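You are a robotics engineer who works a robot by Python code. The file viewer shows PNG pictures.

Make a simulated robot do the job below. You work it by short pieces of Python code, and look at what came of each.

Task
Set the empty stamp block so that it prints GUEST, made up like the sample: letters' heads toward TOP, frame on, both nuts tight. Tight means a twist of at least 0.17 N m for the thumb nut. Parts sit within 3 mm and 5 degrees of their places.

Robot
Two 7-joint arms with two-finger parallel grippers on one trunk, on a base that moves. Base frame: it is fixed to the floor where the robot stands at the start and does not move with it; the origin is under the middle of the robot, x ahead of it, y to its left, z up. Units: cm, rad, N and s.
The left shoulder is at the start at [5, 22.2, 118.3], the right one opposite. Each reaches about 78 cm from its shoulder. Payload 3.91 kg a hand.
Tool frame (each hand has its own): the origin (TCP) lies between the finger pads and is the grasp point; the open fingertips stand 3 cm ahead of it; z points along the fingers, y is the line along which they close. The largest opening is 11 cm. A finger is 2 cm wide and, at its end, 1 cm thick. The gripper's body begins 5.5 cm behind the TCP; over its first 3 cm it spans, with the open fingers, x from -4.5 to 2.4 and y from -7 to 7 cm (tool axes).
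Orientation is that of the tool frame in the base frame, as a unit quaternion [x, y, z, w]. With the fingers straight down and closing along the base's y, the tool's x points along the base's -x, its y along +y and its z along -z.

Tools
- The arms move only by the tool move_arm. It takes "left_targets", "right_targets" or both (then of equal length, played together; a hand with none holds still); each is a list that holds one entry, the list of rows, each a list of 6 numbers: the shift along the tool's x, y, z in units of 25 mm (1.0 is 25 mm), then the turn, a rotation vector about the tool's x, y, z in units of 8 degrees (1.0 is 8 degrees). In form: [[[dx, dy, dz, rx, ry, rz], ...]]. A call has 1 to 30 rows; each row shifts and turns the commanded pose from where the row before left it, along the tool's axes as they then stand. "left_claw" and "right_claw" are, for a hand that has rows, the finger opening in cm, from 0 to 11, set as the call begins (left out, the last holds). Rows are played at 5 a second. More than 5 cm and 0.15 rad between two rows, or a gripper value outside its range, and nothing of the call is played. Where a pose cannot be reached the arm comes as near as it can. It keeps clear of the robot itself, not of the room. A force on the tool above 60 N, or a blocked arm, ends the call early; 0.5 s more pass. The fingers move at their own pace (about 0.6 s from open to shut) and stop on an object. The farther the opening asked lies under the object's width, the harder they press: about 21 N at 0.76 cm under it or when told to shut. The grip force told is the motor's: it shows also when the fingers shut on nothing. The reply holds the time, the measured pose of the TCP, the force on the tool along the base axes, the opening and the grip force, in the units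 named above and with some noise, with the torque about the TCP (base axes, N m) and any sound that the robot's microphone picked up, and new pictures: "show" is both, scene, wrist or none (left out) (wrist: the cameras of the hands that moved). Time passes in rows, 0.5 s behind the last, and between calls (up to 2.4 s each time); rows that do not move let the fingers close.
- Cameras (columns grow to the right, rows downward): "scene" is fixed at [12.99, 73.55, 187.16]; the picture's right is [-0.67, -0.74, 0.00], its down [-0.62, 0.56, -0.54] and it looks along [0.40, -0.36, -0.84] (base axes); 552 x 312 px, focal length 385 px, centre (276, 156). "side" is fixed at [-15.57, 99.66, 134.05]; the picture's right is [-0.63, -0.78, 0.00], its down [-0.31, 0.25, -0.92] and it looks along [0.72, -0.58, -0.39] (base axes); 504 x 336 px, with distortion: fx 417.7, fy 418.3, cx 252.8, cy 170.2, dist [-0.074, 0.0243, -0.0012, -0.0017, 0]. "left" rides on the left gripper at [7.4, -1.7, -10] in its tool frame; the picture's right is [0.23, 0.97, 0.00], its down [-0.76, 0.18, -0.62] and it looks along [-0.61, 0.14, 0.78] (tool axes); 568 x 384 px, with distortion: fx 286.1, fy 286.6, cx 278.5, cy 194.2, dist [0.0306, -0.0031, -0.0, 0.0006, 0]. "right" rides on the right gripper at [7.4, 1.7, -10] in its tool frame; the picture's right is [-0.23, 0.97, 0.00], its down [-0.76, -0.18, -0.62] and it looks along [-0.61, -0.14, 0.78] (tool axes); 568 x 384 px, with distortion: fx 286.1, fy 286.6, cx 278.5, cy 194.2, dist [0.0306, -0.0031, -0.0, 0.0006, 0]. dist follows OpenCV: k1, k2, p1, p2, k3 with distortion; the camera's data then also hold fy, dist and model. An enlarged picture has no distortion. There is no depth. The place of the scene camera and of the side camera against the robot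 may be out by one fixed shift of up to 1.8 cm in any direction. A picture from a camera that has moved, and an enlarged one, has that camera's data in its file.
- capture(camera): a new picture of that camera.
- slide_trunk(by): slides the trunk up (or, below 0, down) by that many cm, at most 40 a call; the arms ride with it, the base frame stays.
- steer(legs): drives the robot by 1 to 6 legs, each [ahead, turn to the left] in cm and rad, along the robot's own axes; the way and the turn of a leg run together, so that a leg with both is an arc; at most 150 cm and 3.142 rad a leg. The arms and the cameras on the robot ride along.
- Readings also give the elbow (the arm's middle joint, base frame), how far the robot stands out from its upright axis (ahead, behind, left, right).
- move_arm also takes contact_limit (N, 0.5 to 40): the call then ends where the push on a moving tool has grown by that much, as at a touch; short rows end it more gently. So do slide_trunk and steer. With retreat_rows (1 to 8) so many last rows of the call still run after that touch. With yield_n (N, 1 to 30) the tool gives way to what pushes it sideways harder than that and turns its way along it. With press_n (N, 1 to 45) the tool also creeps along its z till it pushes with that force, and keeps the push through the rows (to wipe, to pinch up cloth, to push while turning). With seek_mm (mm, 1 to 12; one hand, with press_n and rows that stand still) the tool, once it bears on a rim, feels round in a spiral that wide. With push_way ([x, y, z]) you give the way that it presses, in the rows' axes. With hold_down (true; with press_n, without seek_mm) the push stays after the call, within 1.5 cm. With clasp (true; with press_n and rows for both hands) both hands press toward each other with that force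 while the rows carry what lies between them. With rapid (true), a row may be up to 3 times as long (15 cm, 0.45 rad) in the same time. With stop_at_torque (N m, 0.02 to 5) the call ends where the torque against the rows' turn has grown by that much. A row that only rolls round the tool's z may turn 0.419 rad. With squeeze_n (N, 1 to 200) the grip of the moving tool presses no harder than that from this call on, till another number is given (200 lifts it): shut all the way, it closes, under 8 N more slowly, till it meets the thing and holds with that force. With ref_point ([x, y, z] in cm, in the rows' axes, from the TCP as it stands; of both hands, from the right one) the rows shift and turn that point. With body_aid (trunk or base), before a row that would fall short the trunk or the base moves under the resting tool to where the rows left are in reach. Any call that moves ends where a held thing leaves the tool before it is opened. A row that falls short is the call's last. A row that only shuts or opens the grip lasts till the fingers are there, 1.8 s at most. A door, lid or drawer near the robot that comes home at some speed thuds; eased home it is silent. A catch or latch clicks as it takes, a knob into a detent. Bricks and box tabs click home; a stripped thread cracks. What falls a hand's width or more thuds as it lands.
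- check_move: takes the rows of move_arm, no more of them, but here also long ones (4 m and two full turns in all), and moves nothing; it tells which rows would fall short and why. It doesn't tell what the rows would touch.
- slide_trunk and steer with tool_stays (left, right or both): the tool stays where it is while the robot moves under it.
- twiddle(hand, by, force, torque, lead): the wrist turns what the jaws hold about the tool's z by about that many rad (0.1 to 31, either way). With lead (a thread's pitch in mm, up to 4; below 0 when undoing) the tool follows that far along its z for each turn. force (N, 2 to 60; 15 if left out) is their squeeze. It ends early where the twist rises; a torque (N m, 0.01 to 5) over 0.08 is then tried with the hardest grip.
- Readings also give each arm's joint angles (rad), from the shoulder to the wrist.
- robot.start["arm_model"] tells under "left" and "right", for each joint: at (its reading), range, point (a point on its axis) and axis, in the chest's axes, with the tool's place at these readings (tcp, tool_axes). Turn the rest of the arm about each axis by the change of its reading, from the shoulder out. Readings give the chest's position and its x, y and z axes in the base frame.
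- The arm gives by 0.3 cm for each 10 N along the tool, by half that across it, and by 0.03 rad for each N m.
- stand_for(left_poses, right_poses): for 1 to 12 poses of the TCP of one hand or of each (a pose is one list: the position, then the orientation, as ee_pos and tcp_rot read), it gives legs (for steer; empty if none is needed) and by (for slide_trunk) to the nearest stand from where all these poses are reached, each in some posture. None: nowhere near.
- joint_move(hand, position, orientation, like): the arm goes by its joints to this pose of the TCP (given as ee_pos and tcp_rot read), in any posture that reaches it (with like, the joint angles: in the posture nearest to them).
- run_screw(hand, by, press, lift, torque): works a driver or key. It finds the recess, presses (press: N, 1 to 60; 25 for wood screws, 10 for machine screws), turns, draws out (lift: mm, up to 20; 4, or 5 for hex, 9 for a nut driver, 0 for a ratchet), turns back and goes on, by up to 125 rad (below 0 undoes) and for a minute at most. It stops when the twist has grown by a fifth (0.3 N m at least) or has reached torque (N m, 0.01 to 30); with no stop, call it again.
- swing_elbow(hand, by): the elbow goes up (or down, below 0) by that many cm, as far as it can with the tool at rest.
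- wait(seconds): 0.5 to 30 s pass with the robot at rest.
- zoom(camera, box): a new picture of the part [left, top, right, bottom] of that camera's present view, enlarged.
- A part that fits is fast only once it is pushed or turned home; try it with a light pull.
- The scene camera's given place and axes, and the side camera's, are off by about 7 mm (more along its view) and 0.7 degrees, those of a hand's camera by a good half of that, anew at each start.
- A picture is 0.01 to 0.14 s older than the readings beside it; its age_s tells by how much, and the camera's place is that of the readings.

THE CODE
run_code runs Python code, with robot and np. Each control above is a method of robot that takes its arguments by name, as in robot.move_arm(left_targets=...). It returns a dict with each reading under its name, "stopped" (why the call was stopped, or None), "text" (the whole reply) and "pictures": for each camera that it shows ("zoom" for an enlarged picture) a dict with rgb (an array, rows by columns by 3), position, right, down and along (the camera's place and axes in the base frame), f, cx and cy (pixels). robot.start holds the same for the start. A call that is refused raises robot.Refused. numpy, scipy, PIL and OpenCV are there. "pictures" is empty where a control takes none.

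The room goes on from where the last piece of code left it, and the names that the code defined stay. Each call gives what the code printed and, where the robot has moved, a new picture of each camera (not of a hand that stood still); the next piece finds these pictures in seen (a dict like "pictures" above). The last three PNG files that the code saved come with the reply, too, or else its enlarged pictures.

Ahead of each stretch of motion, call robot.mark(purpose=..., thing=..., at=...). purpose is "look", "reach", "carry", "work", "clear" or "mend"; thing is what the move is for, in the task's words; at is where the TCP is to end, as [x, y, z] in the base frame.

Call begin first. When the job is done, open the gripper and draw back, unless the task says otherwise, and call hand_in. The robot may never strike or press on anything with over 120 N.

Request:
begin()

```text
The code runs in /workdir/runs/start0.
t: 0.0
left_ee_pos: [29.24, 17.58, 115.27]
left_tcp_rot: [-0.001, 1.0, -0.001, 0.0]
left_ft_force: [1.0, -0.8, 0.0]
left_moment: [-0.02, 0.0, -0.02]
left_width: 10.99
left_gripper_force: 0.0
left_joint angles: [1.854, 0.895, -1.23, 2.225, -1.066, 1.885, -1.696]
left_elbow: [23.89, 44.29, 124.61]
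right_ee_pos: [39.87, -6.6, 119.55]
right_tcp_rot: [0.0, 1.0, 0.001, 0.0]
right_ft_force: [-0.5, 0.6, 0.6]
right_moment: [0.0, 0.0, 0.0]
right_width: 11.01
right_gripper_force: 0.0
right_joint angles: [1.834, 0.386, -1.223, 1.627, -1.278, 1.99, -1.794]
right_elbow: [31.72, -31.86, 126.32]
trunk travel left (down, up): [-42.5, 5.7]
robot x, y, heading: [0.02, 0.16, 0.005]
stands out: [44.3, 29.3, 50.9, 38.3]
chest position: [0.13, 0.05, 118.29]
chest axes: [[1.0, 0.0, 0.0], [0.0, 1.0, 0.0], [0.0, 0.0, 1.0]]
at 0 s; pictures: scene, right, left, side
```

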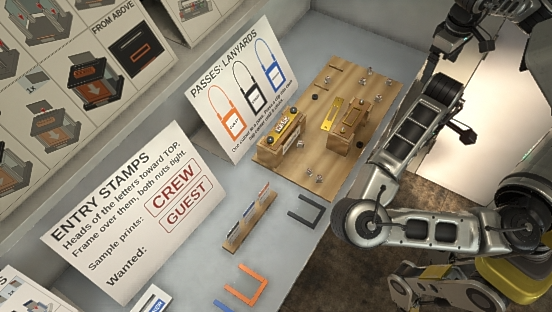

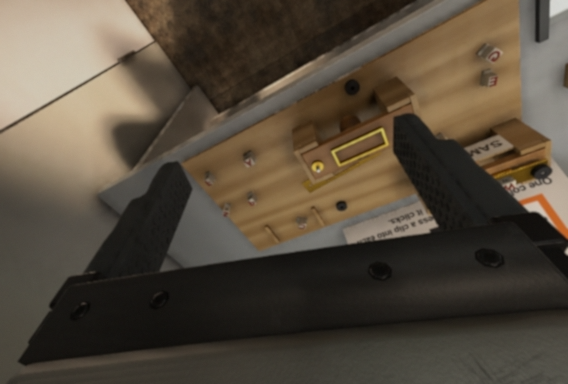

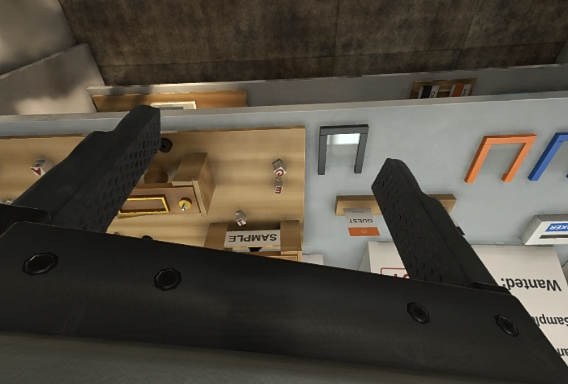

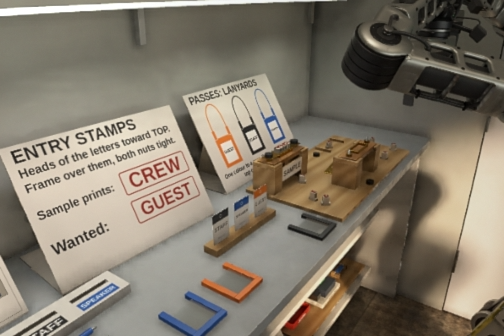

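```python
from PIL import Image
import cv2
def save(p,name):
    Image.fromarray(p['rgb'] if isinstance(p,dict) else p).save(name)
def zoom(cam,box,name=None):
    r=robot.zoom(camera=cam,box=box); p=r['pictures']['zoom']
    if name: save(p,name)
    return p
z1=zoom('scene',[250,45,410,205],'a.png')
z2=zoom('side',[240,120,410,230],'b.png')
z3=zoom('right',[190,60,430,260],'c.png')
print({k:(v.shape if k=='rgb' else v) for k,v in z1.items()})
print({k:(v.shape if k=='rgb' else v) for k,v in z3.items()})
print(robot.start.keys())
print({k:(v.shape if k=='rgb' else v) for k,v in robot.start['pictures']['right'].items()})
```

```text
{'position': array([ 12.99,  73.55, 187.16]), 'right': array([-0.6694, -0.7429,  0.    ]), 'down': array([-0.623 ,  0.5613, -0.5449]), 'along': array([ 0.4048, -0.3647, -0.8385]), 'f': 750.6, 'cx': 170.7, 'cy': 216.4, 'age_s': 0.133, 'rgb': (312, 552, 3)}
{'position': array([ 32.45,  -4.98, 129.62]), 'right': array([2.292e-01, 9.734e-01, 5.000e-04]), 'down': array([ 0.7611, -0.1795,  0.6233]), 'along': array([ 0.6067, -0.1424, -0.782 ]), 'f': 551.9, 'cx': 224.3, 'cy': 256.5, 'age_s': 0.115, 'rgb': (383, 568, 3)}
dict_keys(['stopped', 'text', 't', 'left_ee_pos', 'left_tcp_rot', 'left_ft_force', 'left_moment', 'left_width', 'left_gripper_force', 'left_joint angles', 'left_elbow', 'right_ee_pos', 'right_tcp_rot', 'right_ft_force', 'right_moment', 'right_width', 'right_gripper_force', 'right_joint angles', 'right_elbow', 'trunk travel left (down, up)', 'robot x, y, heading', 'stands out', 'chest position', 'chest axes', 'pictures', 'arm_model'])
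{'position': array([ 32.45,  -4.98, 129.62]), 'right': array([2.292e-01, 9.734e-01, 5.000e-04]), 'down': array([ 0.7611, -0.1795,  0.6233]), 'along': array([ 0.6067, -0.1424, -0.782 ]), 'f': 286.1, 'cx': 278.5, 'cy': 194.2, 'fy': 286.6, 'dist': array([ 0.0306, -0.0031, -0.    ,  0.0006,  0.    ]), 'model': 'radial', 'age_s': 0.115, 'rgb': (384, 568, 3)}
at 0 s; pictures: a.png, b.png, c.png
```

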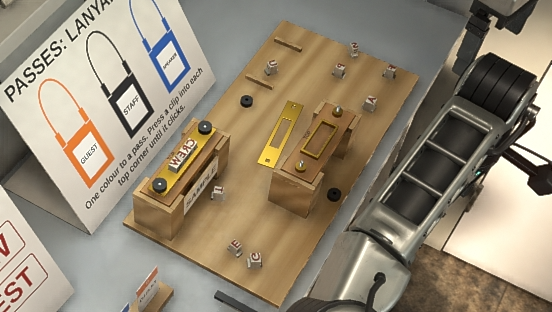

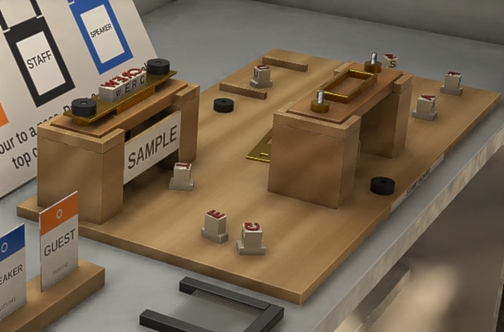

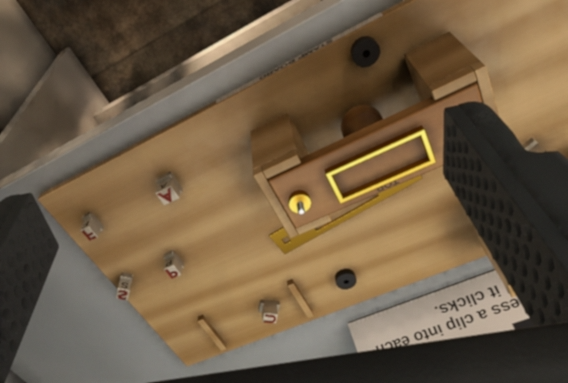

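```python
z1=zoom('scene',[255,100,315,160],'a.png')
z2=zoom('side',[245,135,315,185],'b.png')
z3=zoom('scene',[315,90,375,150],'c.png')
```

```text
at 0 s; pictures: a.png, b.png, c.png
```

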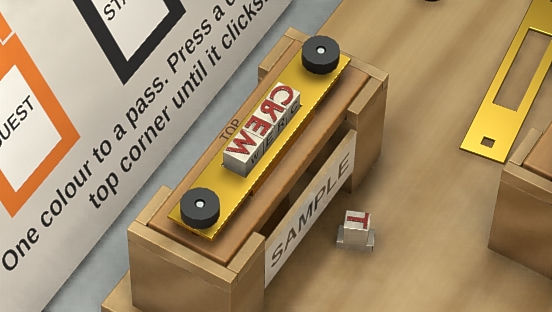

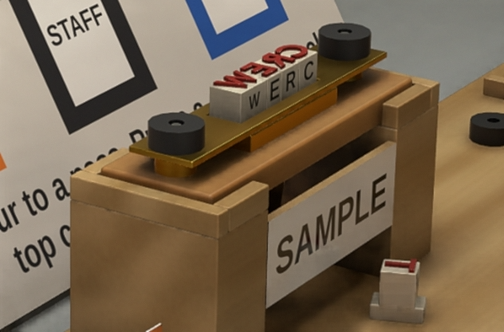

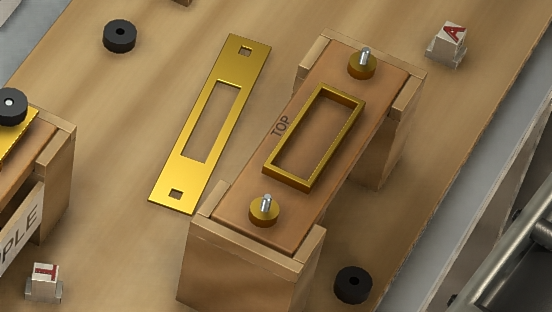

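```python
z1=zoom('scene',[345,58,400,92],'a.png')
z2=zoom('scene',[295,160,335,190],'b.png')
z3=zoom('scene',[305,58,360,104],'c.png')
```

```text
at 0 s; pictures: a.png, b.png, c.png
```

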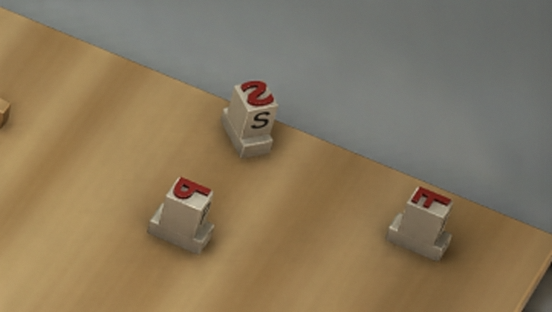

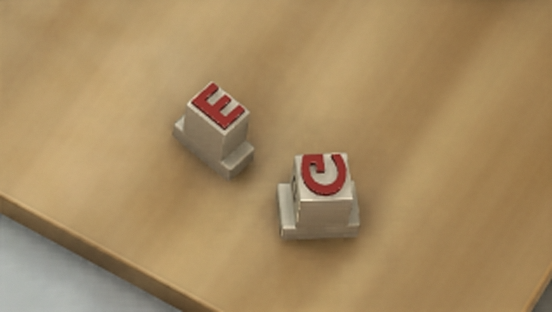

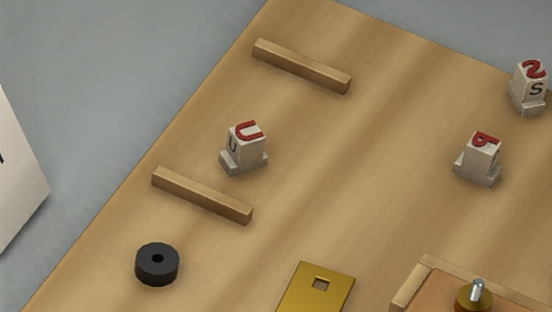

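```python
z1=zoom('side',[345,130,405,170],'a.png')
z2=zoom('side',[290,170,340,210],'b.png')
z3=zoom('side',[305,130,365,175],'c.png')
```

```text
at 0 s; pictures: a.png, b.png, c.png
```

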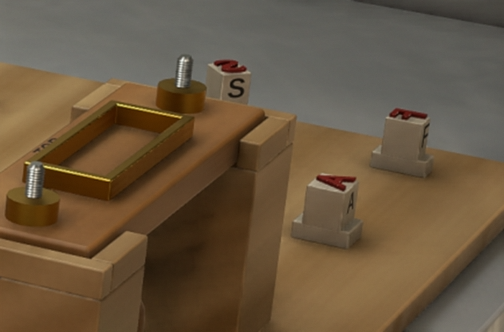

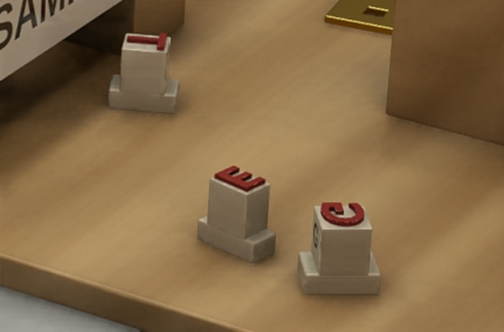

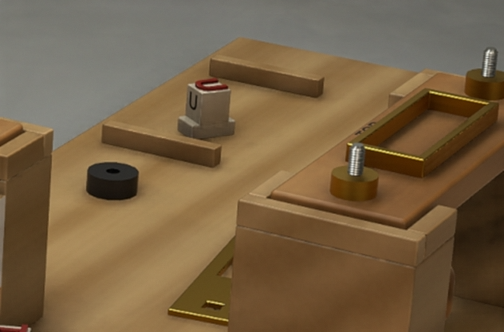

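```python
import pickle, copy
from scipy.spatial.transform import Rotation as Rot
from scipy.optimize import least_squares
def mosaic(cam,box,S=6.0):
    W,H={'scene':(552,312),'side':(504,336),'left':(568,384),'right':(568,384)}[cam]
    tw,th=W/S,H/S
    l,t,r,b=box
    nx=max(1,int(np.ceil((r-l-tw)/(tw*0.85)))+1); ny=max(1,int(np.ceil((b-t-th)/(th*0.85)))+1)
    tiles=[]
    for y in np.linspace(t,max(t,b-th),ny):
        for x in np.linspace(l,max(l,r-tw),nx):
            x0=int(round(min(x,W-tw)));y0=int(round(min(y,H-th)))
            tiles.append(zoom(cam,[x0,y0,min(W,int(round(x0+tw))),min(H,int(round(y0+th)))]))
    f=float(np.median([p['f'] for p in tiles]))
    u0=min(-p['cx']/p['f'] for p in tiles);v0=min(-p['cy']/p['f'] for p in tiles)
    u1=max((p['rgb'].shape[1]-p['cx'])/p['f'] for p in tiles);v1=max((p['rgb'].shape[0]-p['cy'])/p['f'] for p in tiles)
    cx,cy=-u0*f,-v0*f; Wm,Hm=int((u1-u0)*f),int((v1-v0)*f)
    acc=np.zeros((Hm,Wm,3),np.float32);wt=np.zeros((Hm,Wm),np.float32)
    for p in tiles:
        s=f/p['f'];M=np.array([[s,0,cx-s*p['cx']],[0,s,cy-s*p['cy']]])
        h,w=p['rgb'].shape[:2]
        ww=np.minimum(np.minimum(np.arange(w),w-1-np.arange(w))[None,:],np.minimum(np.arange(h),h-1-np.arange(h))[:,None]).astype(np.float32)
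        wi=cv2.warpAffine(ww,M,(Wm,Hm))
        acc+=cv2.warpAffine(p['rgb'].astype(np.float32),M,(Wm,Hm),flags=cv2.INTER_CUBIC,borderMode=cv2.BORDER_REPLICATE)*wi[...,None];wt+=wi
    m={k:np.mean([p[k] for p in tiles],0) for k in('position','right','down','along')}
    m.update(f=f,cx=cx,cy=cy,rgb=np.clip(acc/np.maximum(wt,1e-6)[...,None],0,255).astype(np.uint8),cam=cam,tiles=[{k:v for k,v in p.items() if k!='rgb'} for p in tiles])
    return m
import time
t0=time.time()
Msc=mosaic('scene',[245,50,405,205]);print(time.time()-t0,Msc['rgb'].shape)
Msd=mosaic('side',[242,128,410,226]);print(time.time()-t0,Msd['rgb'].shape)
save(Msc,'a.png');save(Msd,'b.png')
print(Msc['tiles'][:2]);print(Msd['tiles'][:2])
```

```text
4.868544101715088 (930, 960, 3)
8.382246732711792 (583, 1005, 3)
[{'position': array([ 12.99,  73.55, 187.16]), 'right': array([-0.6694, -0.7429,  0.    ]), 'down': array([-0.623 ,  0.5613, -0.5449]), 'along': array([ 0.4048, -0.3647, -0.8385]), 'f': 2309.6, 'cx': 186.0, 'cy': 636.0, 'age_s': 0.133}, {'position': array([ 12.99,  73.55, 187.16]), 'right': array([-0.6694, -0.7429,  0.    ]), 'down': array([-0.623 ,  0.5613, -0.5449]), 'along': array([ 0.4048, -0.3647, -0.8385]), 'f': 2309.6, 'cx': -222.0, 'cy': 636.0, 'age_s': 0.133}]
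[{'position': array([-15.57,  99.66, 134.05]), 'right': array([-0.6274, -0.7787,  0.    ]), 'down': array([-0.3075,  0.2477, -0.9187]), 'along': array([ 0.7154, -0.5764, -0.3949]), 'f': 2472.6, 'cx': 66.2, 'cy': 249.8, 'age_s': 0.125}, {'position': array([-15.57,  99.66, 134.05]), 'right': array([-0.6274, -0.7787,  0.    ]), 'down': array([-0.3075,  0.2477, -0.9187]), 'along': array([ 0.7154, -0.5764, -0.3949]), 'f': 2461.4, 'cx': -182.0, 'cy': 249.7, 'age_s': 0.125}]
at 0 s; pictures: a.png, b.png
```

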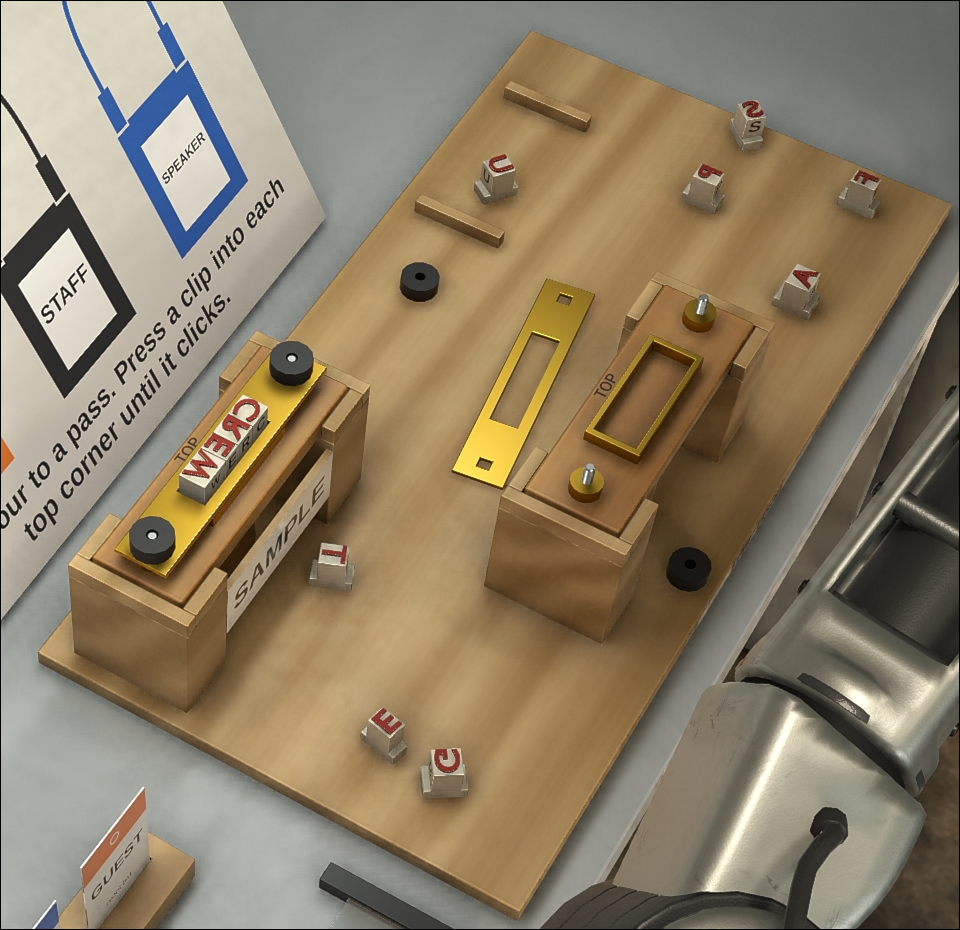

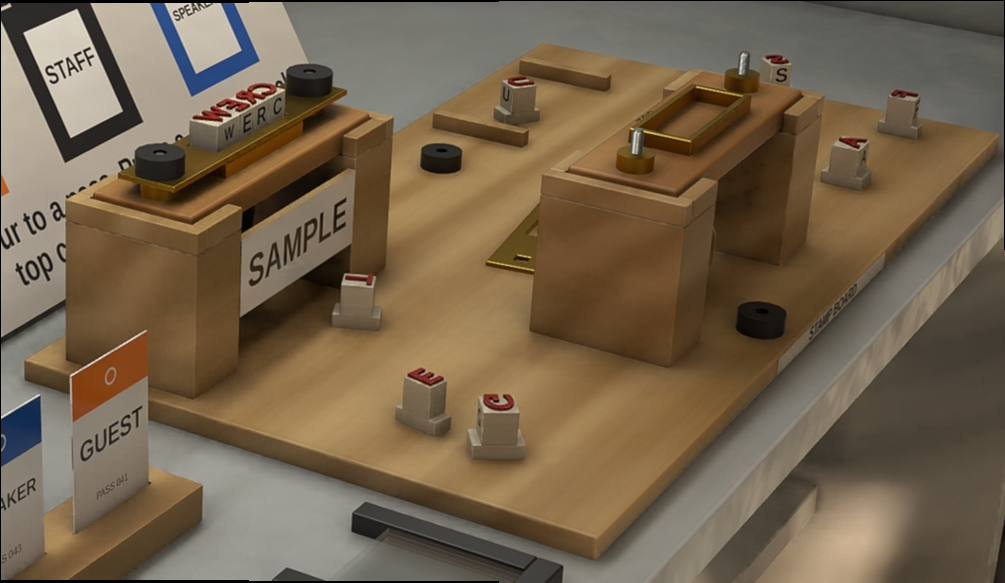

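```python
Mr=mosaic('right',[175,10,560,260],S=4.0);print(Mr['rgb'].shape)
Ml=mosaic('left',[0,110,330,270],S=4.0);print(Ml['rgb'].shape)
save(Mr,'a.png');save(Ml,'b.png')
```

```text
(995, 1526, 3)
(638, 1305, 3)
at 0 s; pictures: a.png, b.png
```

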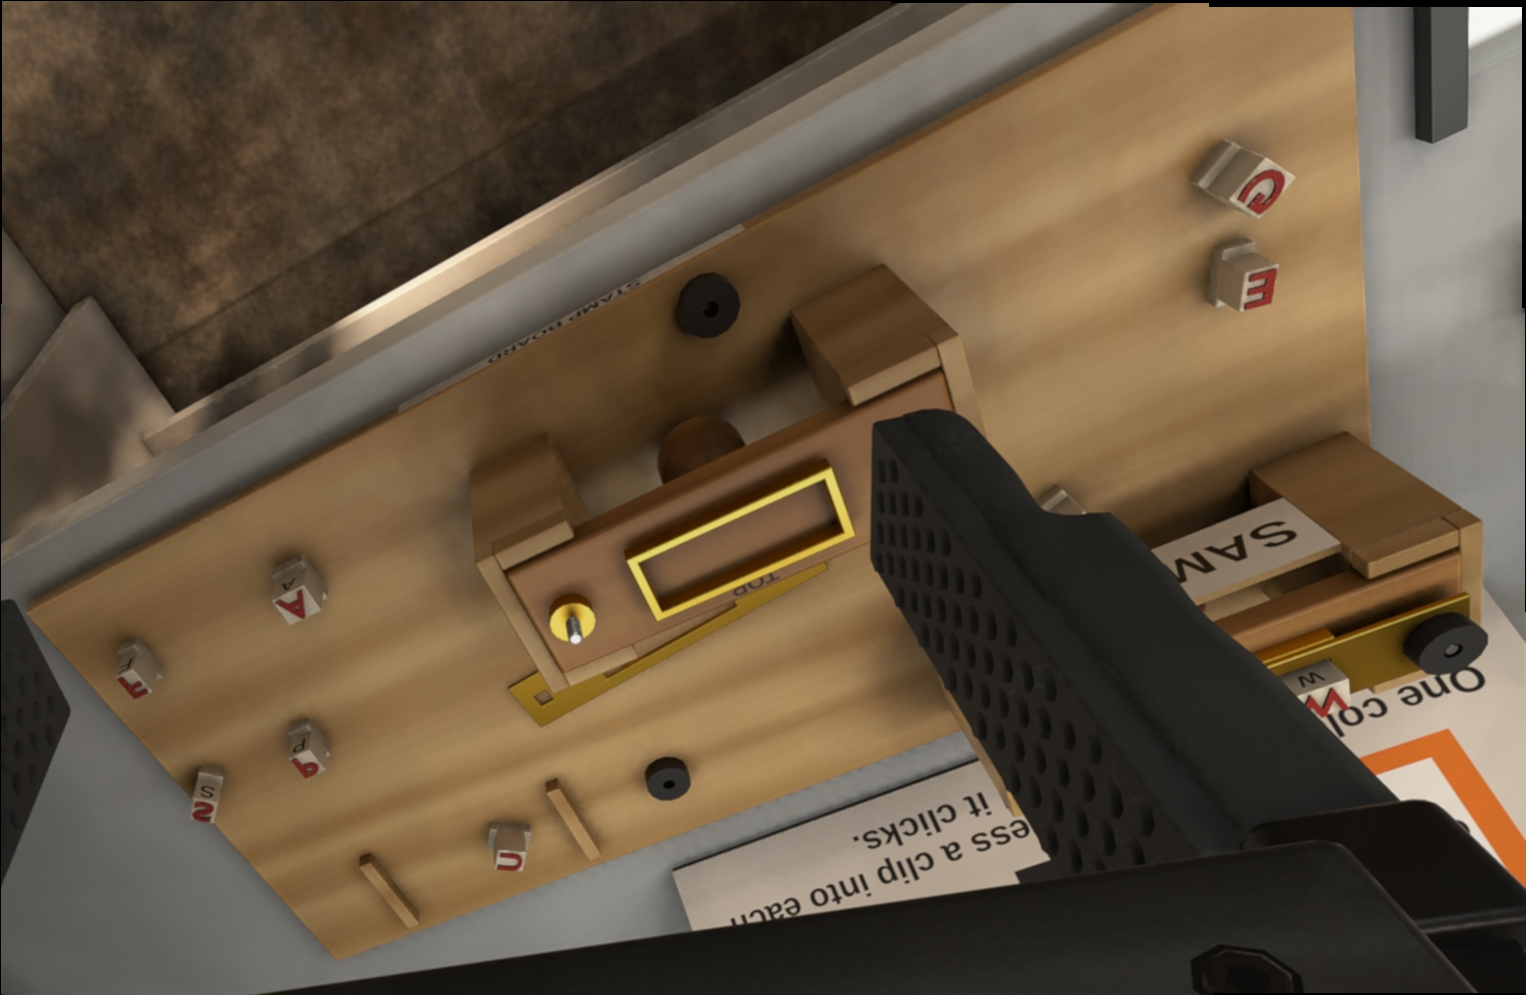

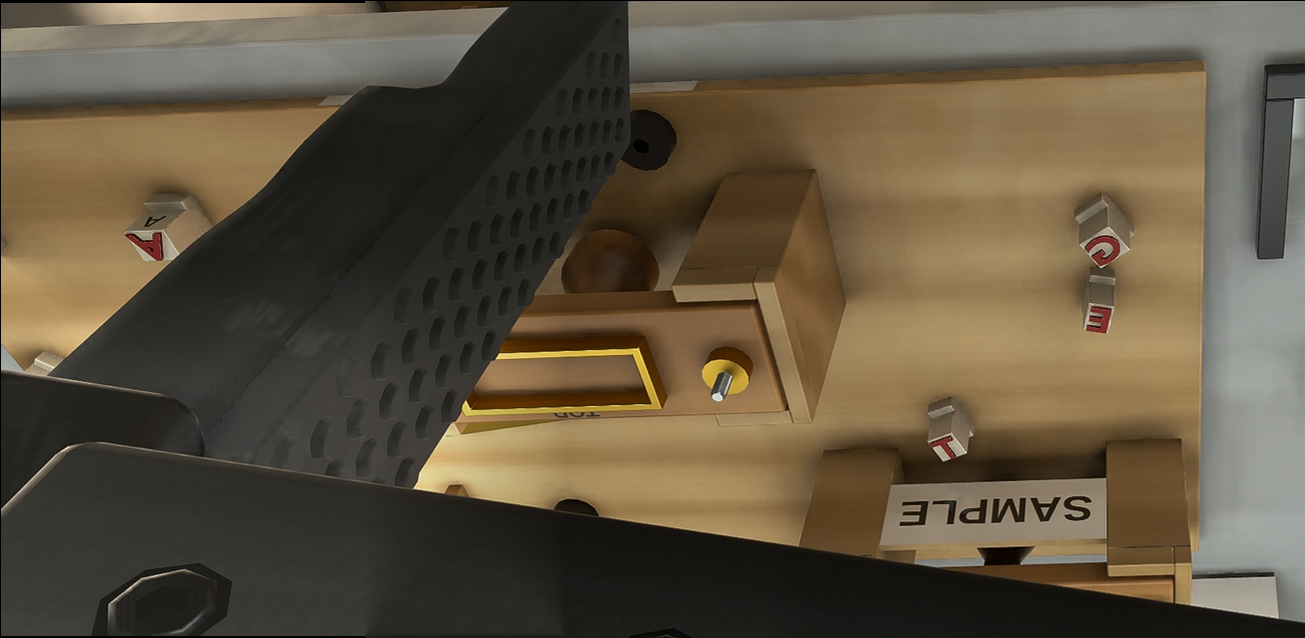

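```python
np.set_printoptions(precision=3,suppress=True,linewidth=160)
def Rc(p):
    M=np.array([p['right'],p['down'],p['along']],float).T
    U,_,Vt=np.linalg.svd(M);return U@Vt
def proj(p,X):
    X=np.asarray(X,float);q=(X-p['position'])@Rc(p)
    return np.stack([p['cx']+p['f']*q[...,0]/q[...,2],p['cy']+p['f']*q[...,1]/q[...,2]],-1)
def ray(p,uv):
    d=Rc(p)@np.array([(uv[0]-p['cx'])/p['f'],(uv[1]-p['cy'])/p['f'],1]);return d/np.linalg.norm(d)
def onz(p,uv,z):
    d=ray(p,uv);return p['position']+d*(z-p['position'][2])/d[2]
def adj(p,d):  # d: shift and rotvec in camera axes
    q=dict(p);R=Rc(p);q['position']=p['position']+R@d[:3];R2=R@Rot.from_rotvec(d[3:]).as_matrix()
    q['right'],q['down'],q['along']=R2.T;return q
obs0={
'bNL':dict(sc=(519,908),sd=(597,540),l=(1205,71)),
'bNR':dict(sc=(950,204),sd=(997,133),r=(29,612)),
'bFR':dict(sc=(532,31),sd=(541,43),r=(337,960)),
'bFL':dict(sc=(38,653),sd=(25,360)),
'nut1':dict(sc=(689,565),sd=(762,311),r=(710,309),l=(641,145)),
'nut2':dict(sc=(420,276),sd=(441,150),r=(669,784)),
'postL':dict(sc=(589,467),sd=(638,130),l=(718,396)),
'postR':dict(sc=(704,297),sd=(745,53),r=(575,638)),
'pNL':dict(sc=(637,455),sd=(691,144),r=(832,467),l=(640,348)),
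'pFL':dict(sc=(584,433),l=(661,408),r=(855,537)),
'pNR':dict(sc=(703,357),sd=(750,95),r=(627,562)),
'pFR':dict(sc=(652,336),sd=(694,86),r=(660,620)),
'G':dict(sc=(447,760),sd=(498,402),r=(1263,189),l=(1102,249)),
'E':dict(sc=(386,720),sd=(426,377),r=(1260,289),l=(1098,319)),
'T':dict(sc=(334,554),sd=(359,279),l=(947,447)),
'U':dict(sc=(499,165),sd=(519,81),r=(510,861)),
'S':dict(sc=(751,110),sd=(775,60),r=(204,811)),
'A':dict(sc=(804,276),sd=(852,141),r=(296,606),l=(148,246)),
'F':dict(sc=(866,179),sd=(904,94),r=(134,684)),
'P':dict(sc=(709,173),r=(306,767)),
'fFR':dict(sc=(547,278),r=(541,726)),
'fNR':dict(sc=(594,290),r=(509,687)),
'fFL':dict(sc=(452,469),r=(827,570),sd=(486,263)),
'snutL':dict(sc=(152,535),sd=(160,150),r=(1452,649)),
'snutR':dict(sc=(291,358),sd=(310,71)),
}
C0=dict(sc=Msc,sd=Msd,r=Mr,l=Ml)
def tri(ps,uvs):
    A=np.zeros((3,3));b=np.zeros(3)
    for p,uv in zip(ps,uvs):
        d=ray(p,uv);M=np.eye(3)-np.outer(d,d);A+=M;b+=M@p['position']
    return np.linalg.solve(A,b)
names=list(obs0)
X0=np.array([tri([C0[c] for c in obs0[n]],list(obs0[n].values())) for n in names])
def cams(x):
    out={}
    for i,c in enumerate(C0):
        out[c]=adj(C0[c],x[6*i:6*i+6])
        if c in('sc','sd'): out[c]['position']=out[c]['position']+x[24:27]
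    return out
def res(x):
    C=cams(x);X=x[27:].reshape(-1,3);r=[]
    for n,P in zip(names,X):
        for c,uv in obs0[n].items(): r+=list((proj(C[c],P)-uv)/1.2)
    for i,c in enumerate(C0):
        s=(0.45,0.007) if c in('sc','sd') else (0.25,0.004)
        r+=list(x[6*i:6*i+3]/s[0])+list(x[6*i+3:6*i+6]/s[1])
    r+=list(x[24:27]/0.9)
    D=dict(zip(names,X))
    for g in(['bNL','bNR','bFR','bFL'],list('GETUSAFP'),['pNL','pFL','pNR','pFR'],['nut1','nut2']):
        z=np.array([D[k][2] for k in g]);r+=list((z-z.mean())/0.03)
    return np.array(r)
s=least_squares(res,np.r_[np.zeros(27),X0.ravel()],x_scale='jac')
print(s.cost,len(s.fun));print(s.x[:24].reshape(4,6),s.x[24:27])
P0=dict(zip(names,s.x[27:].reshape(-1,3)));CA=cams(s.x);cal0=s.x[:27].copy()
for n in names:print(n,P0[n],{c:np.round(proj(CA[c],P0[n])-uv,1).tolist() for c,uv in obs0[n].items()})
```

```text
38.296270414613446 195
[[ 0.277  0.051 -0.663  0.006 -0.002 -0.   ]
 [-0.351  0.145  0.738 -0.005  0.005  0.002]
 [-0.214 -0.209 -0.324  0.002  0.    -0.003]
 [ 0.06   0.186  0.346 -0.004  0.007  0.002]] [ 0.87  -0.208  0.411]
bNL [41.677 25.222 81.592] {'sc': [-0.3, 2.3], 'sd': [0.1, -1.5], 'l': [-0.8, 0.4]}
bNR [ 57.592 -30.745  81.612] {'sc': [-0.8, 0.5], 'sd': [0.1, 1.2], 'r': [-0.7, 0.5]}
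bFR [ 86.118 -22.802  81.593] {'sc': [-0.9, -0.6], 'sd': [1.4, -0.7], 'r': [0.7, -0.4]}
bFL [70.181 33.401 81.605] {'sc': [0.4, -0.3], 'sd': [-0.4, 0.5]}
nut1 [49.857  2.974 82.605] {'sc': [0.5, -1.3], 'sd': [-0.3, 0.8], 'r': [0.8, -0.3], 'l': [-0.5, 0.0]}
nut2 [75.066 -1.052 82.61 ] {'sc': [-0.3, -0.1], 'sd': [-0.1, -0.1], 'r': [-0.2, -0.3]}
postL [54.076  8.693 92.332] {'sc': [0.2, 0.2], 'sd': [0.0, 0.2], 'l': [-0.1, 0.3]}
postR [57.867 -4.743 92.273] {'sc': [0.1, -0.1], 'sd': [0.4, 0.4], 'r': [0.2, 0.4]}
pNL [53.391  5.416 91.101] {'sc': [0.4, 1.1], 'sd': [-0.8, -1.3], 'r': [0.6, 0.4], 'l': [-0.8, -0.7]}
pFL [56.443  6.237 91.099] {'sc': [0.3, -2.4], 'l': [0.3, 0.4], 'r': [0.4, -1.3]}
pNR [55.605 -2.311 91.123] {'sc': [-0.8, -0.2], 'sd': [0.2, 0.8], 'r': [-0.4, -0.2]}
pFR [58.469 -1.359 91.12 ] {'sc': [-0.9, 0.0], 'sd': [-1.1, -0.9], 'r': [-1.1, -1.5]}
G [49.513 22.817 84.125] {'sc': [-0.1, -0.3], 'sd': [1.0, 0.3], 'r': [-0.2, 0.9], 'l': [1.2, -0.3]}
E [53.325 23.484 84.125] {'sc': [0.2, 0.5], 'sd': [-0.4, -0.1], 'r': [-0.2, -0.2], 'l': [-0.2, 0.2]}
T [62.893 18.057 84.119] {'sc': [0.1, 0.0], 'sd': [0.2, -0.0], 'l': [0.1, 0.3]}
U [ 77.407 -10.273  84.116] {'sc': [0.7, -0.8], 'sd': [-0.2, -0.2], 'r': [0.6, -0.3]}
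S [ 70.045 -25.592  84.113] {'sc': [0.5, -0.4], 'sd': [0.5, -0.6], 'r': [0.8, 0.0]}
A [ 58.739 -17.131  84.13 ] {'sc': [0.2, -0.3], 'sd': [-0.4, 0.1], 'r': [-0.9, 0.1], 'l': [0.8, -0.3]}
F [ 61.306 -26.154  84.127] {'sc': [-0.0, 0.5], 'sd': [0.2, 0.7], 'r': [-0.1, 0.7]}
P [ 68.241 -19.407  84.123] {'sc': [-0.3, -0.8], 'r': [0.1, -0.8]}
fFR [70.119 -7.2   81.926] {'sc': [0.0, 0.1], 'r': [-0.0, 0.1]}
fNR [67.297 -8.424 82.021] {'sc': [1.0, 2.8], 'r': [-0.2, 2.5]}
fFL [63.791  7.61  81.83 ] {'sc': [-0.7, -0.1], 'r': [-0.8, -1.5], 'sd': [-0.6, -1.2]}
snutL [65.979 28.567 92.518] {'sc': [0.3, -0.5], 'sd': [0.7, 1.7], 'r': [0.6, 1.1]}
snutR [69.747 15.238 92.497] {'sc': [0.4, 0.0], 'sd': [-0.4, -0.0]}
at 0 s; pictures: none, as the robot has not moved
```

```python
th=np.radians(15.85)
def Rz(a):return Rot.from_euler('z',a).as_matrix()
def ortho(p,c,z,hw,hh,s=60,ang=None,grid=0.5):
    # up = +u (ang), left = +v
    a=th if ang is None else ang
    W,H=int(2*hw*s),int(2*hh*s)
    jj,ii=np.meshgrid(np.arange(W),np.arange(H))
    u=(H/2-ii)/s;v=(W/2-jj)/s
    X=np.stack([c[0]+u*np.cos(a)-v*np.sin(a),c[1]+u*np.sin(a)+v*np.cos(a),np.full(u.shape,z)],-1)
    uv=proj(p,X).astype(np.float32)
    im=cv2.remap(p['rgb'],uv[...,0],uv[...,1],cv2.INTER_CUBIC)
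    if grid:
        for k in range(-40,41):
            for m in range(-40,41):
                x,y=int(W/2+k*grid*s),int(H/2+m*grid*s)
                if 0<=x<W and 0<=y<H: cv2.circle(im,(x,y),2 if k==0 and m==0 else 1,(0,255,255) if(k%2==0 and m%2==0) else (0,120,255),-1)
    return im
pc=(P0['postL']+P0['postR'])/2
save(np.vstack([ortho(CA[c],pc,91.11,9.5,3.2,s=60) for c in('sc','r','l')]),'a.png')
save(np.vstack([np.hstack([ortho(CA[c],P0[k],84.12,2,2,s=60,ang=0) for k in 'GUEST']) for c in('sc','r','l')]),'b.png')
sc_=(P0['snutL']+P0['snutR'])/2
save(np.vstack([ortho(CA['sc'],sc_,92.8,9.5,3.2,s=60),ortho(CA['sc'],sc_,91.5,9.5,3.2,s=60),ortho(CA['sc'],[65.5,-0.4],81.92,9.5,3.2,s=60,ang=np.radians(23))]),'c.png')
```

```text
at 0 s; pictures: a.png, b.png, c.png
```

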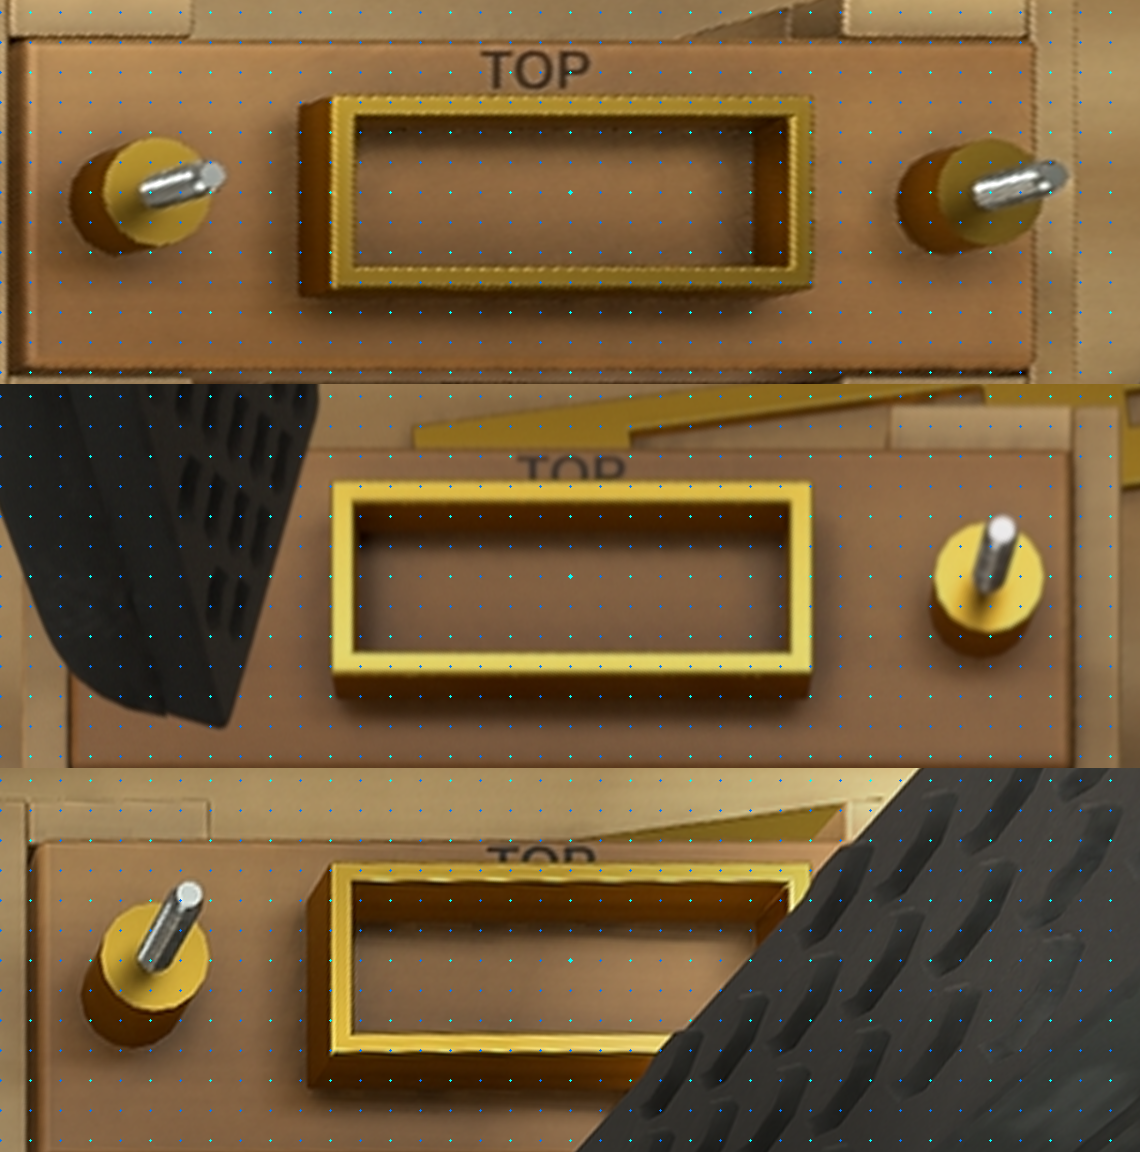

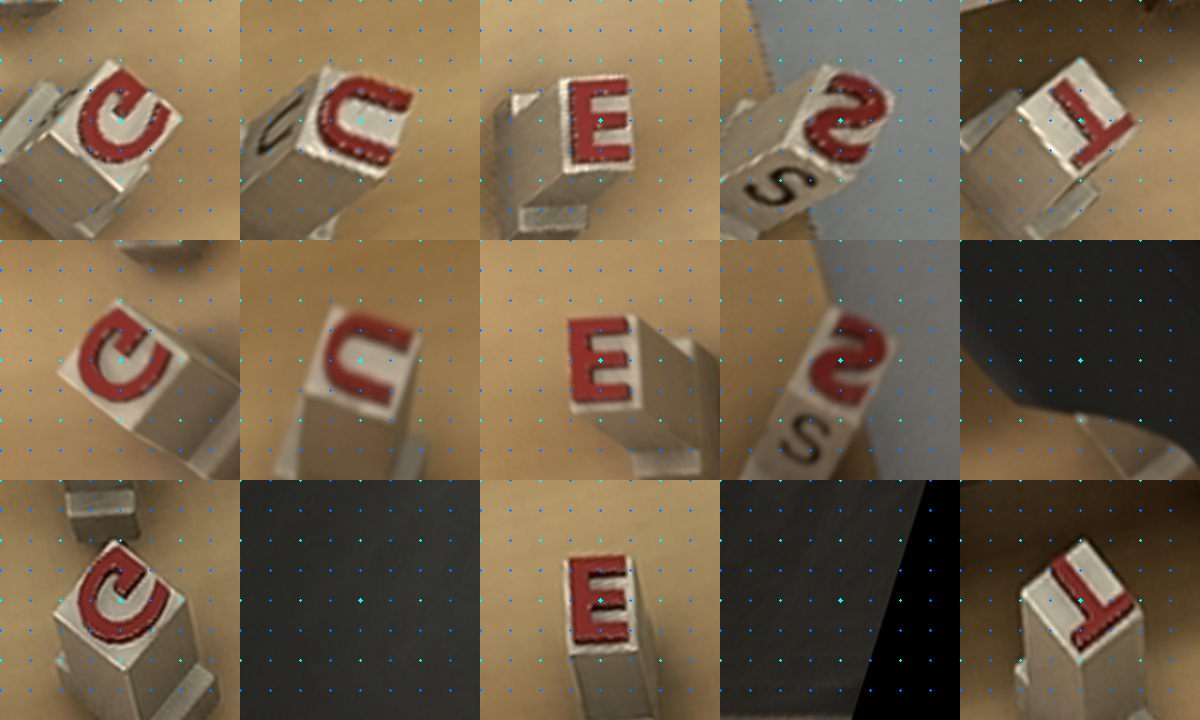

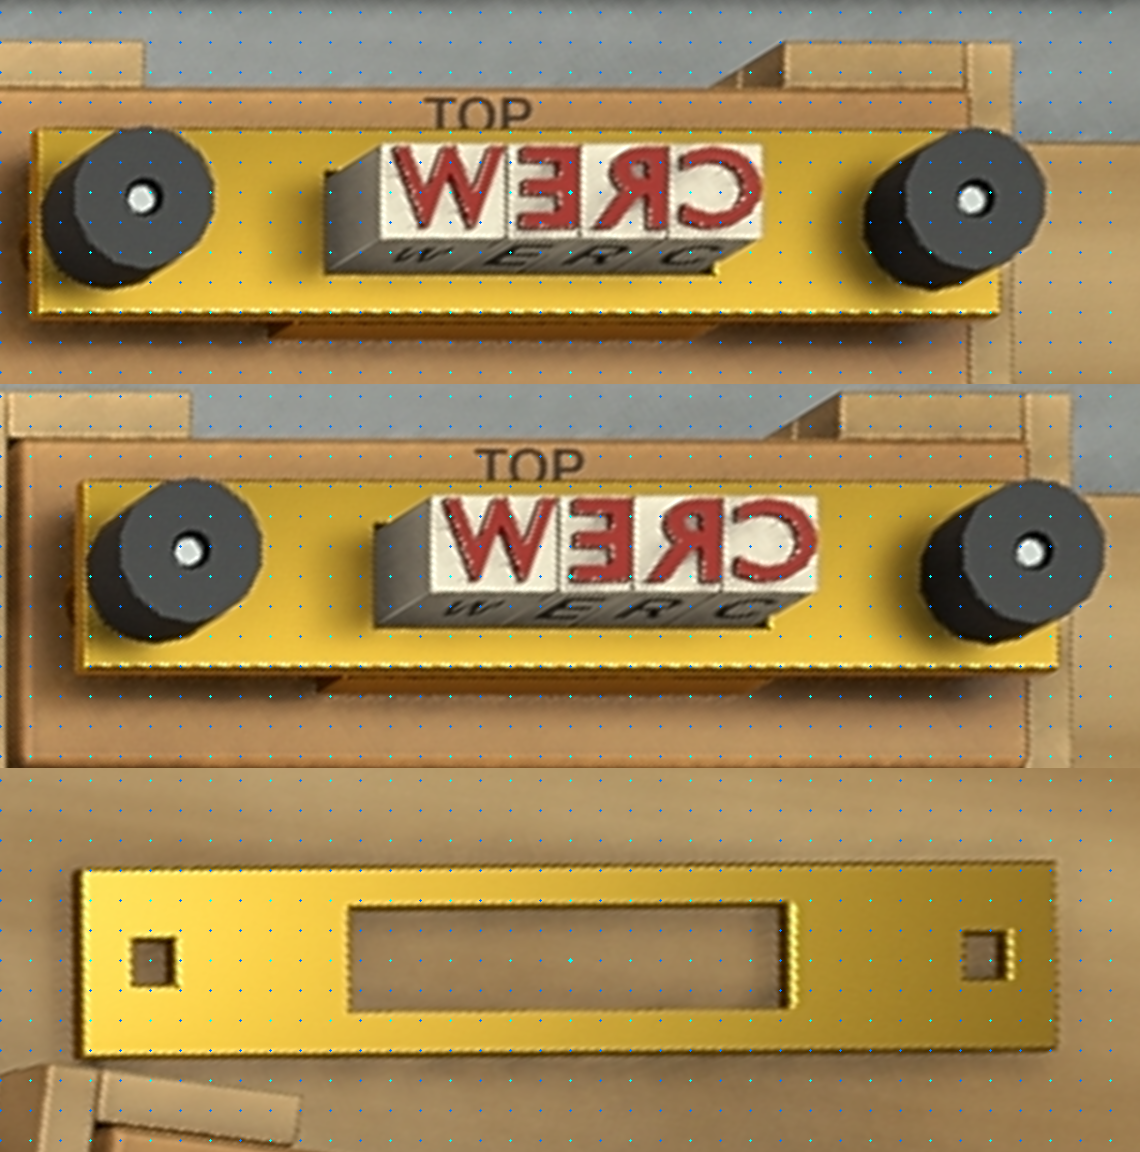

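```python
A=mosaic('scene',[330,0,552,312],S=4.0);save(A,'a.png')
B=mosaic('side',[270,0,504,336],S=3.5);save(B,'b.png')
import pprint
pprint.pprint(robot.start['arm_model'],width=200)
```

```text
{'left': {'at': [1.85389, 0.8957, -1.23081, 2.22599, -1.06709, 1.8853, -1.69681],
          'axis': [[0.0, -1.0, 0.0], [-0.2793, 0.0, 0.9602], [-0.6001, -0.7806, -0.1746], [0.5133, -0.2084, -0.8325], [-0.1208, 0.9429, -0.3105], [0.9919, 0.1271, 0.0], [-0.0001, 0.0012, 1.0]],
          'point': [[5.0, 15.78, 0.0], [5.0, 22.22, 0.0], [10.36, 29.19, 1.56], [24.09, 44.28, 6.25], [26.9, 36.11, 10.03], [29.27, 17.64, 16.11], [29.27, 17.64, 10.61]],
          'range': [[-1.15192, 2.96706], [-0.40143, 2.56563], [-2.56563, 2.56563], [0.03491, 2.51327], [-2.86234, 2.86234], [-2.00713, 2.00713], [-3.00197, 3.00197]],
          'slides': [False, False, False, False, False, False, False],
          'tcp': [29.27, 17.62, -2.89],
          'tool_axes': [[-1.0, -0.0015, -0.0001], [-0.0015, 1.0, -0.0012], [0.0001, -0.0012, -1.0]]},
 'right': {'at': [1.83452, 0.38519, -1.2226, 1.6263, -1.27688, 1.98933, -1.79333],
           'axis': [[0.0, -1.0, 0.0], [0.2607, 0.0, -0.9654], [0.8947, -0.3757, 0.2416], [-0.3688, -0.3162, 0.8741], [0.202, 0.8906, 0.4074], [-0.9752, 0.2212, -0.0001], [0.0003, 0.0011, -1.0]],
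           'point': [[5.0, -15.78, 0.0], [5.0, -22.22, 0.0], [12.99, -25.58, 2.16], [32.13, -31.66, 8.03], [35.81, -24.11, 12.32], [39.76, -6.67, 20.3], [39.76, -6.66, 14.8]],
           'range': [[-1.15192, 2.96706], [-0.40143, 2.56563], [-2.56563, 2.56563], [0.03491, 2.51327], [-2.86234, 2.86234], [-2.00713, 2.00713], [-3.00197, 3.00197]],
           'slides': [False, False, False, False, False, False, False],
           'tcp': [39.77, -6.64, 1.3],
           'tool_axes': [[-1.0, 0.0005, -0.0003], [0.0005, 1.0, 0.0011], [0.0003, 0.0011, -1.0]]}}
at 0 s; pictures: a.png, b.png
```

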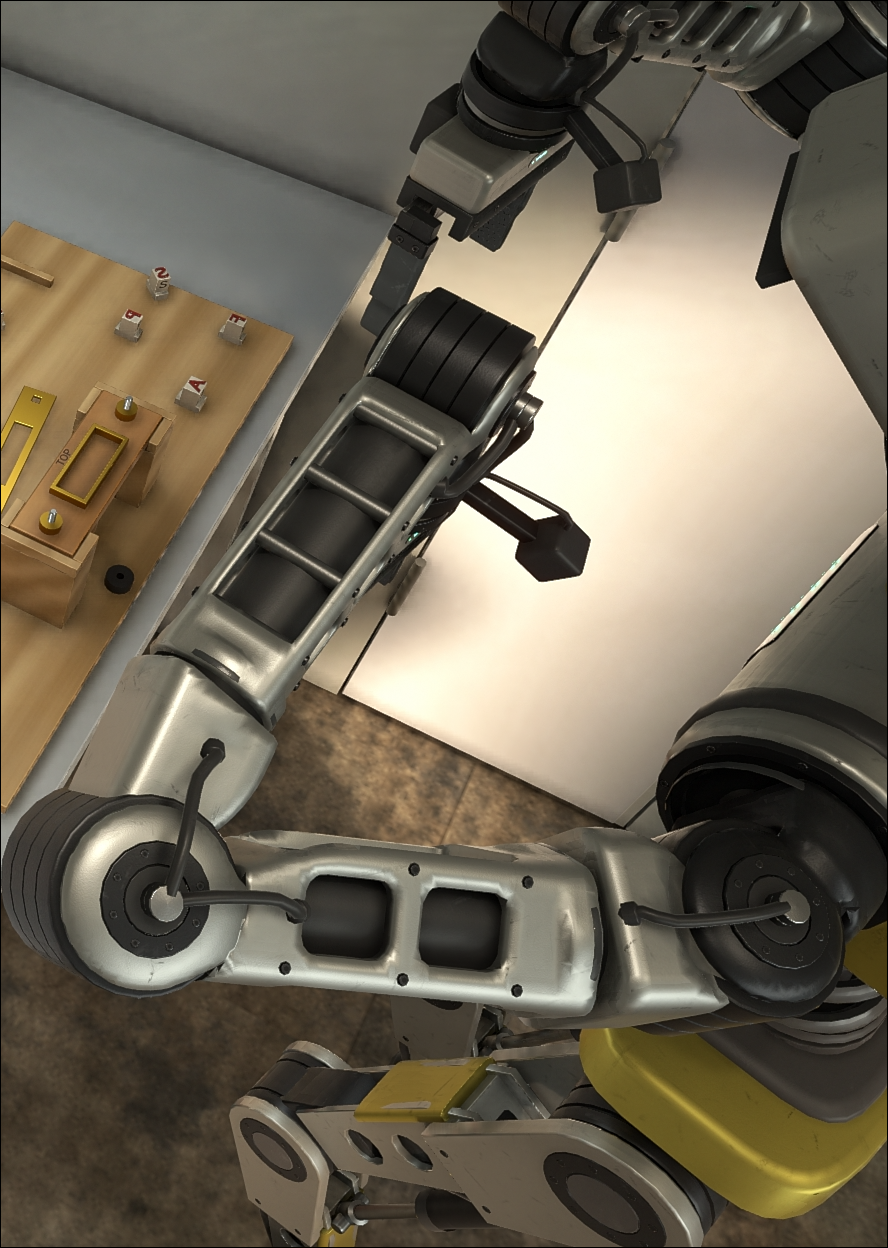

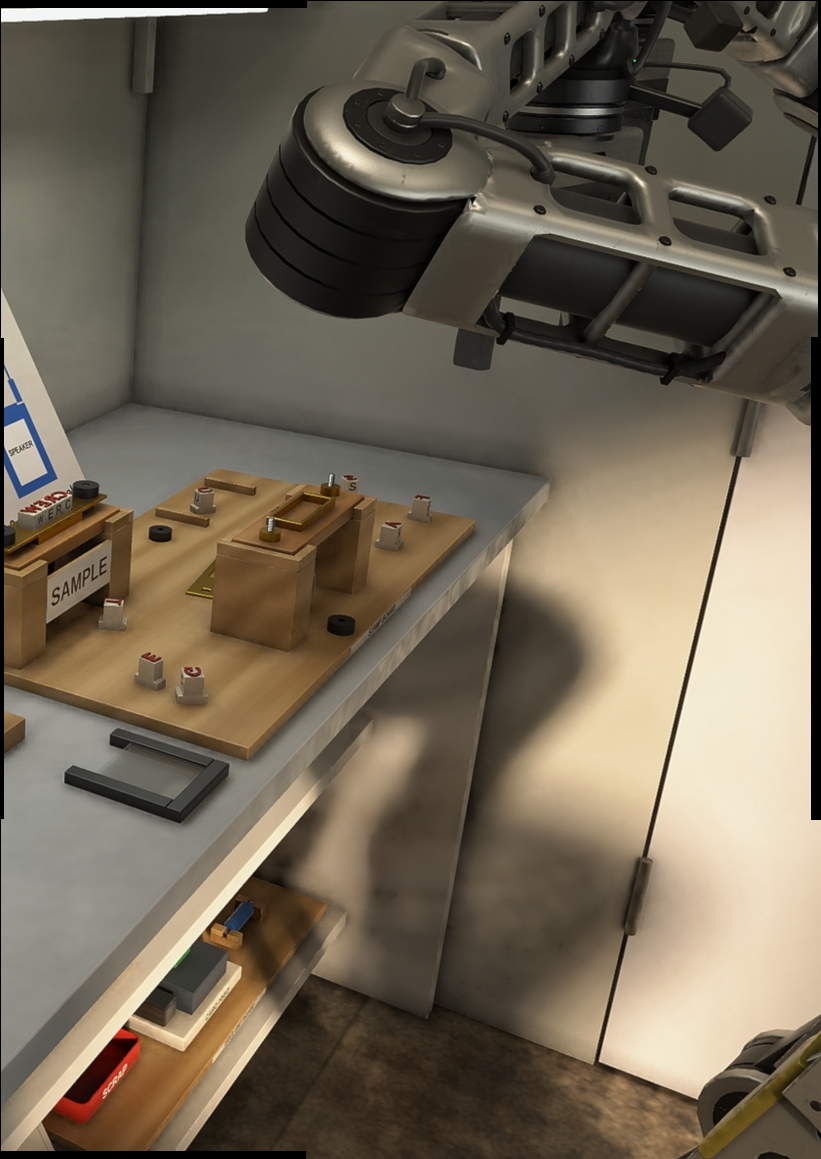

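```python
def cal(m):
    c={'scene':0,'side':1,'right':2,'left':3}[m['cam']]
    q=adj(m,CAL[6*c:6*c+6])
    if c<2:q['position']=q['position']+CAL[24:27]
    return q
CAL=cal0.copy()
eu=np.array([np.cos(th),np.sin(th),0]);ev=np.array([-np.sin(th),np.cos(th),0]);ez=np.array([0,0,1.])
def uvz(P):return np.array([P@eu,P@ev,P[2]])
Bc=cal(B);Ac=cal(A)
for uv,z in[((548,480),80.6),((132,404),80.6),((0,1085),80.6),((430,1017),0),((597,1063),0)]:
    P=onz(Bc,uv,z);print(P,uvz(P))
for k in names:print(k,uvz(P0[k]))
def Rtool(psi,lean=None):
    R=Rz(np.radians(psi))@np.diag([-1.,1,-1])
    return R if lean is None else Rot.from_rotvec(np.radians(lean)).as_matrix()@R
def pose(p,psi):return list(map(float,p))+list(map(float,Rot.from_matrix(Rtool(psi)).as_quat()))
print(robot.stand_for(left_poses=[pose([49.5,22.8,85.8],-37),pose([53.3,23.5,85.8],-87),pose([62.9,18,85.8],-51),pose([56,2,94.5],106)],right_poses=[pose([77.4,-10.3,85.8],-15),pose([70,-25.6,85.8],62),pose([56,2,94.5],106),pose([75,-1,84.8],0)]))
save(zoom('scene',[340,190,552,312]),'a.png');save(zoom('side',[380,250,504,336]),'b.png')
save(mosaic('scene',[410,0,510,100]),'c.png')
```

```text
[ 60.841 -51.622  80.6  ] [ 44.429 -66.276  80.6  ]
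[113.471 -36.95   80.6  ] [ 99.065 -66.536  80.6  ]
[28.236 61.423 80.6  ] [43.938 51.376 80.6  ]
[ 63.613 -51.408   0.   ] [ 47.154 -66.827   0.   ]
[ 44.173 -60.925   0.   ] [ 25.854 -70.673   0.   ]
bNL [46.981 12.88  81.592]
bNR [ 47.005 -45.305  81.612]
bFR [ 76.616 -45.456  81.593]
bFL [76.635 12.964 81.605]
nut1 [ 48.774 -10.756  82.605]
nut2 [ 71.925 -21.514  82.61 ]
postL [54.394 -6.407 92.332]
postR [ 54.372 -20.368  92.273]
pNL [52.84  -9.372 91.101]
pFL [56.001 -9.416 91.099]
pNR [ 52.86  -17.41   91.123]
pFR [ 55.875 -17.276  91.12 ]
G [53.862  8.427 84.125]
E [57.711  8.028 84.125]
T [65.433  0.193 84.119]
U [ 71.659 -31.024  84.116]
S [ 60.392 -43.75   84.113]
A [ 51.827 -32.522  84.13 ]
F [ 51.832 -41.903  84.127]
P [ 60.346 -37.307  84.123]
fFR [ 65.486 -26.077  81.926]
fNR [ 62.438 -26.484  82.021]
fFL [ 63.444 -10.102  81.83 ]
snutL [71.272  9.461 92.518]
snutR [71.257 -4.39  92.497]
{'stopped': None, 'text': 'legs: [[0.0, 0.321], [23.72, 0.0], [0.0, -0.059]]\nby: 0.0', 'legs': [[0.0, 0.321], [23.72, 0.0], [0.0, -0.059]], 'by': 0.0, 'pictures': {}}
at 0 s; pictures: scene, side, a.png, b.png, c.png
```

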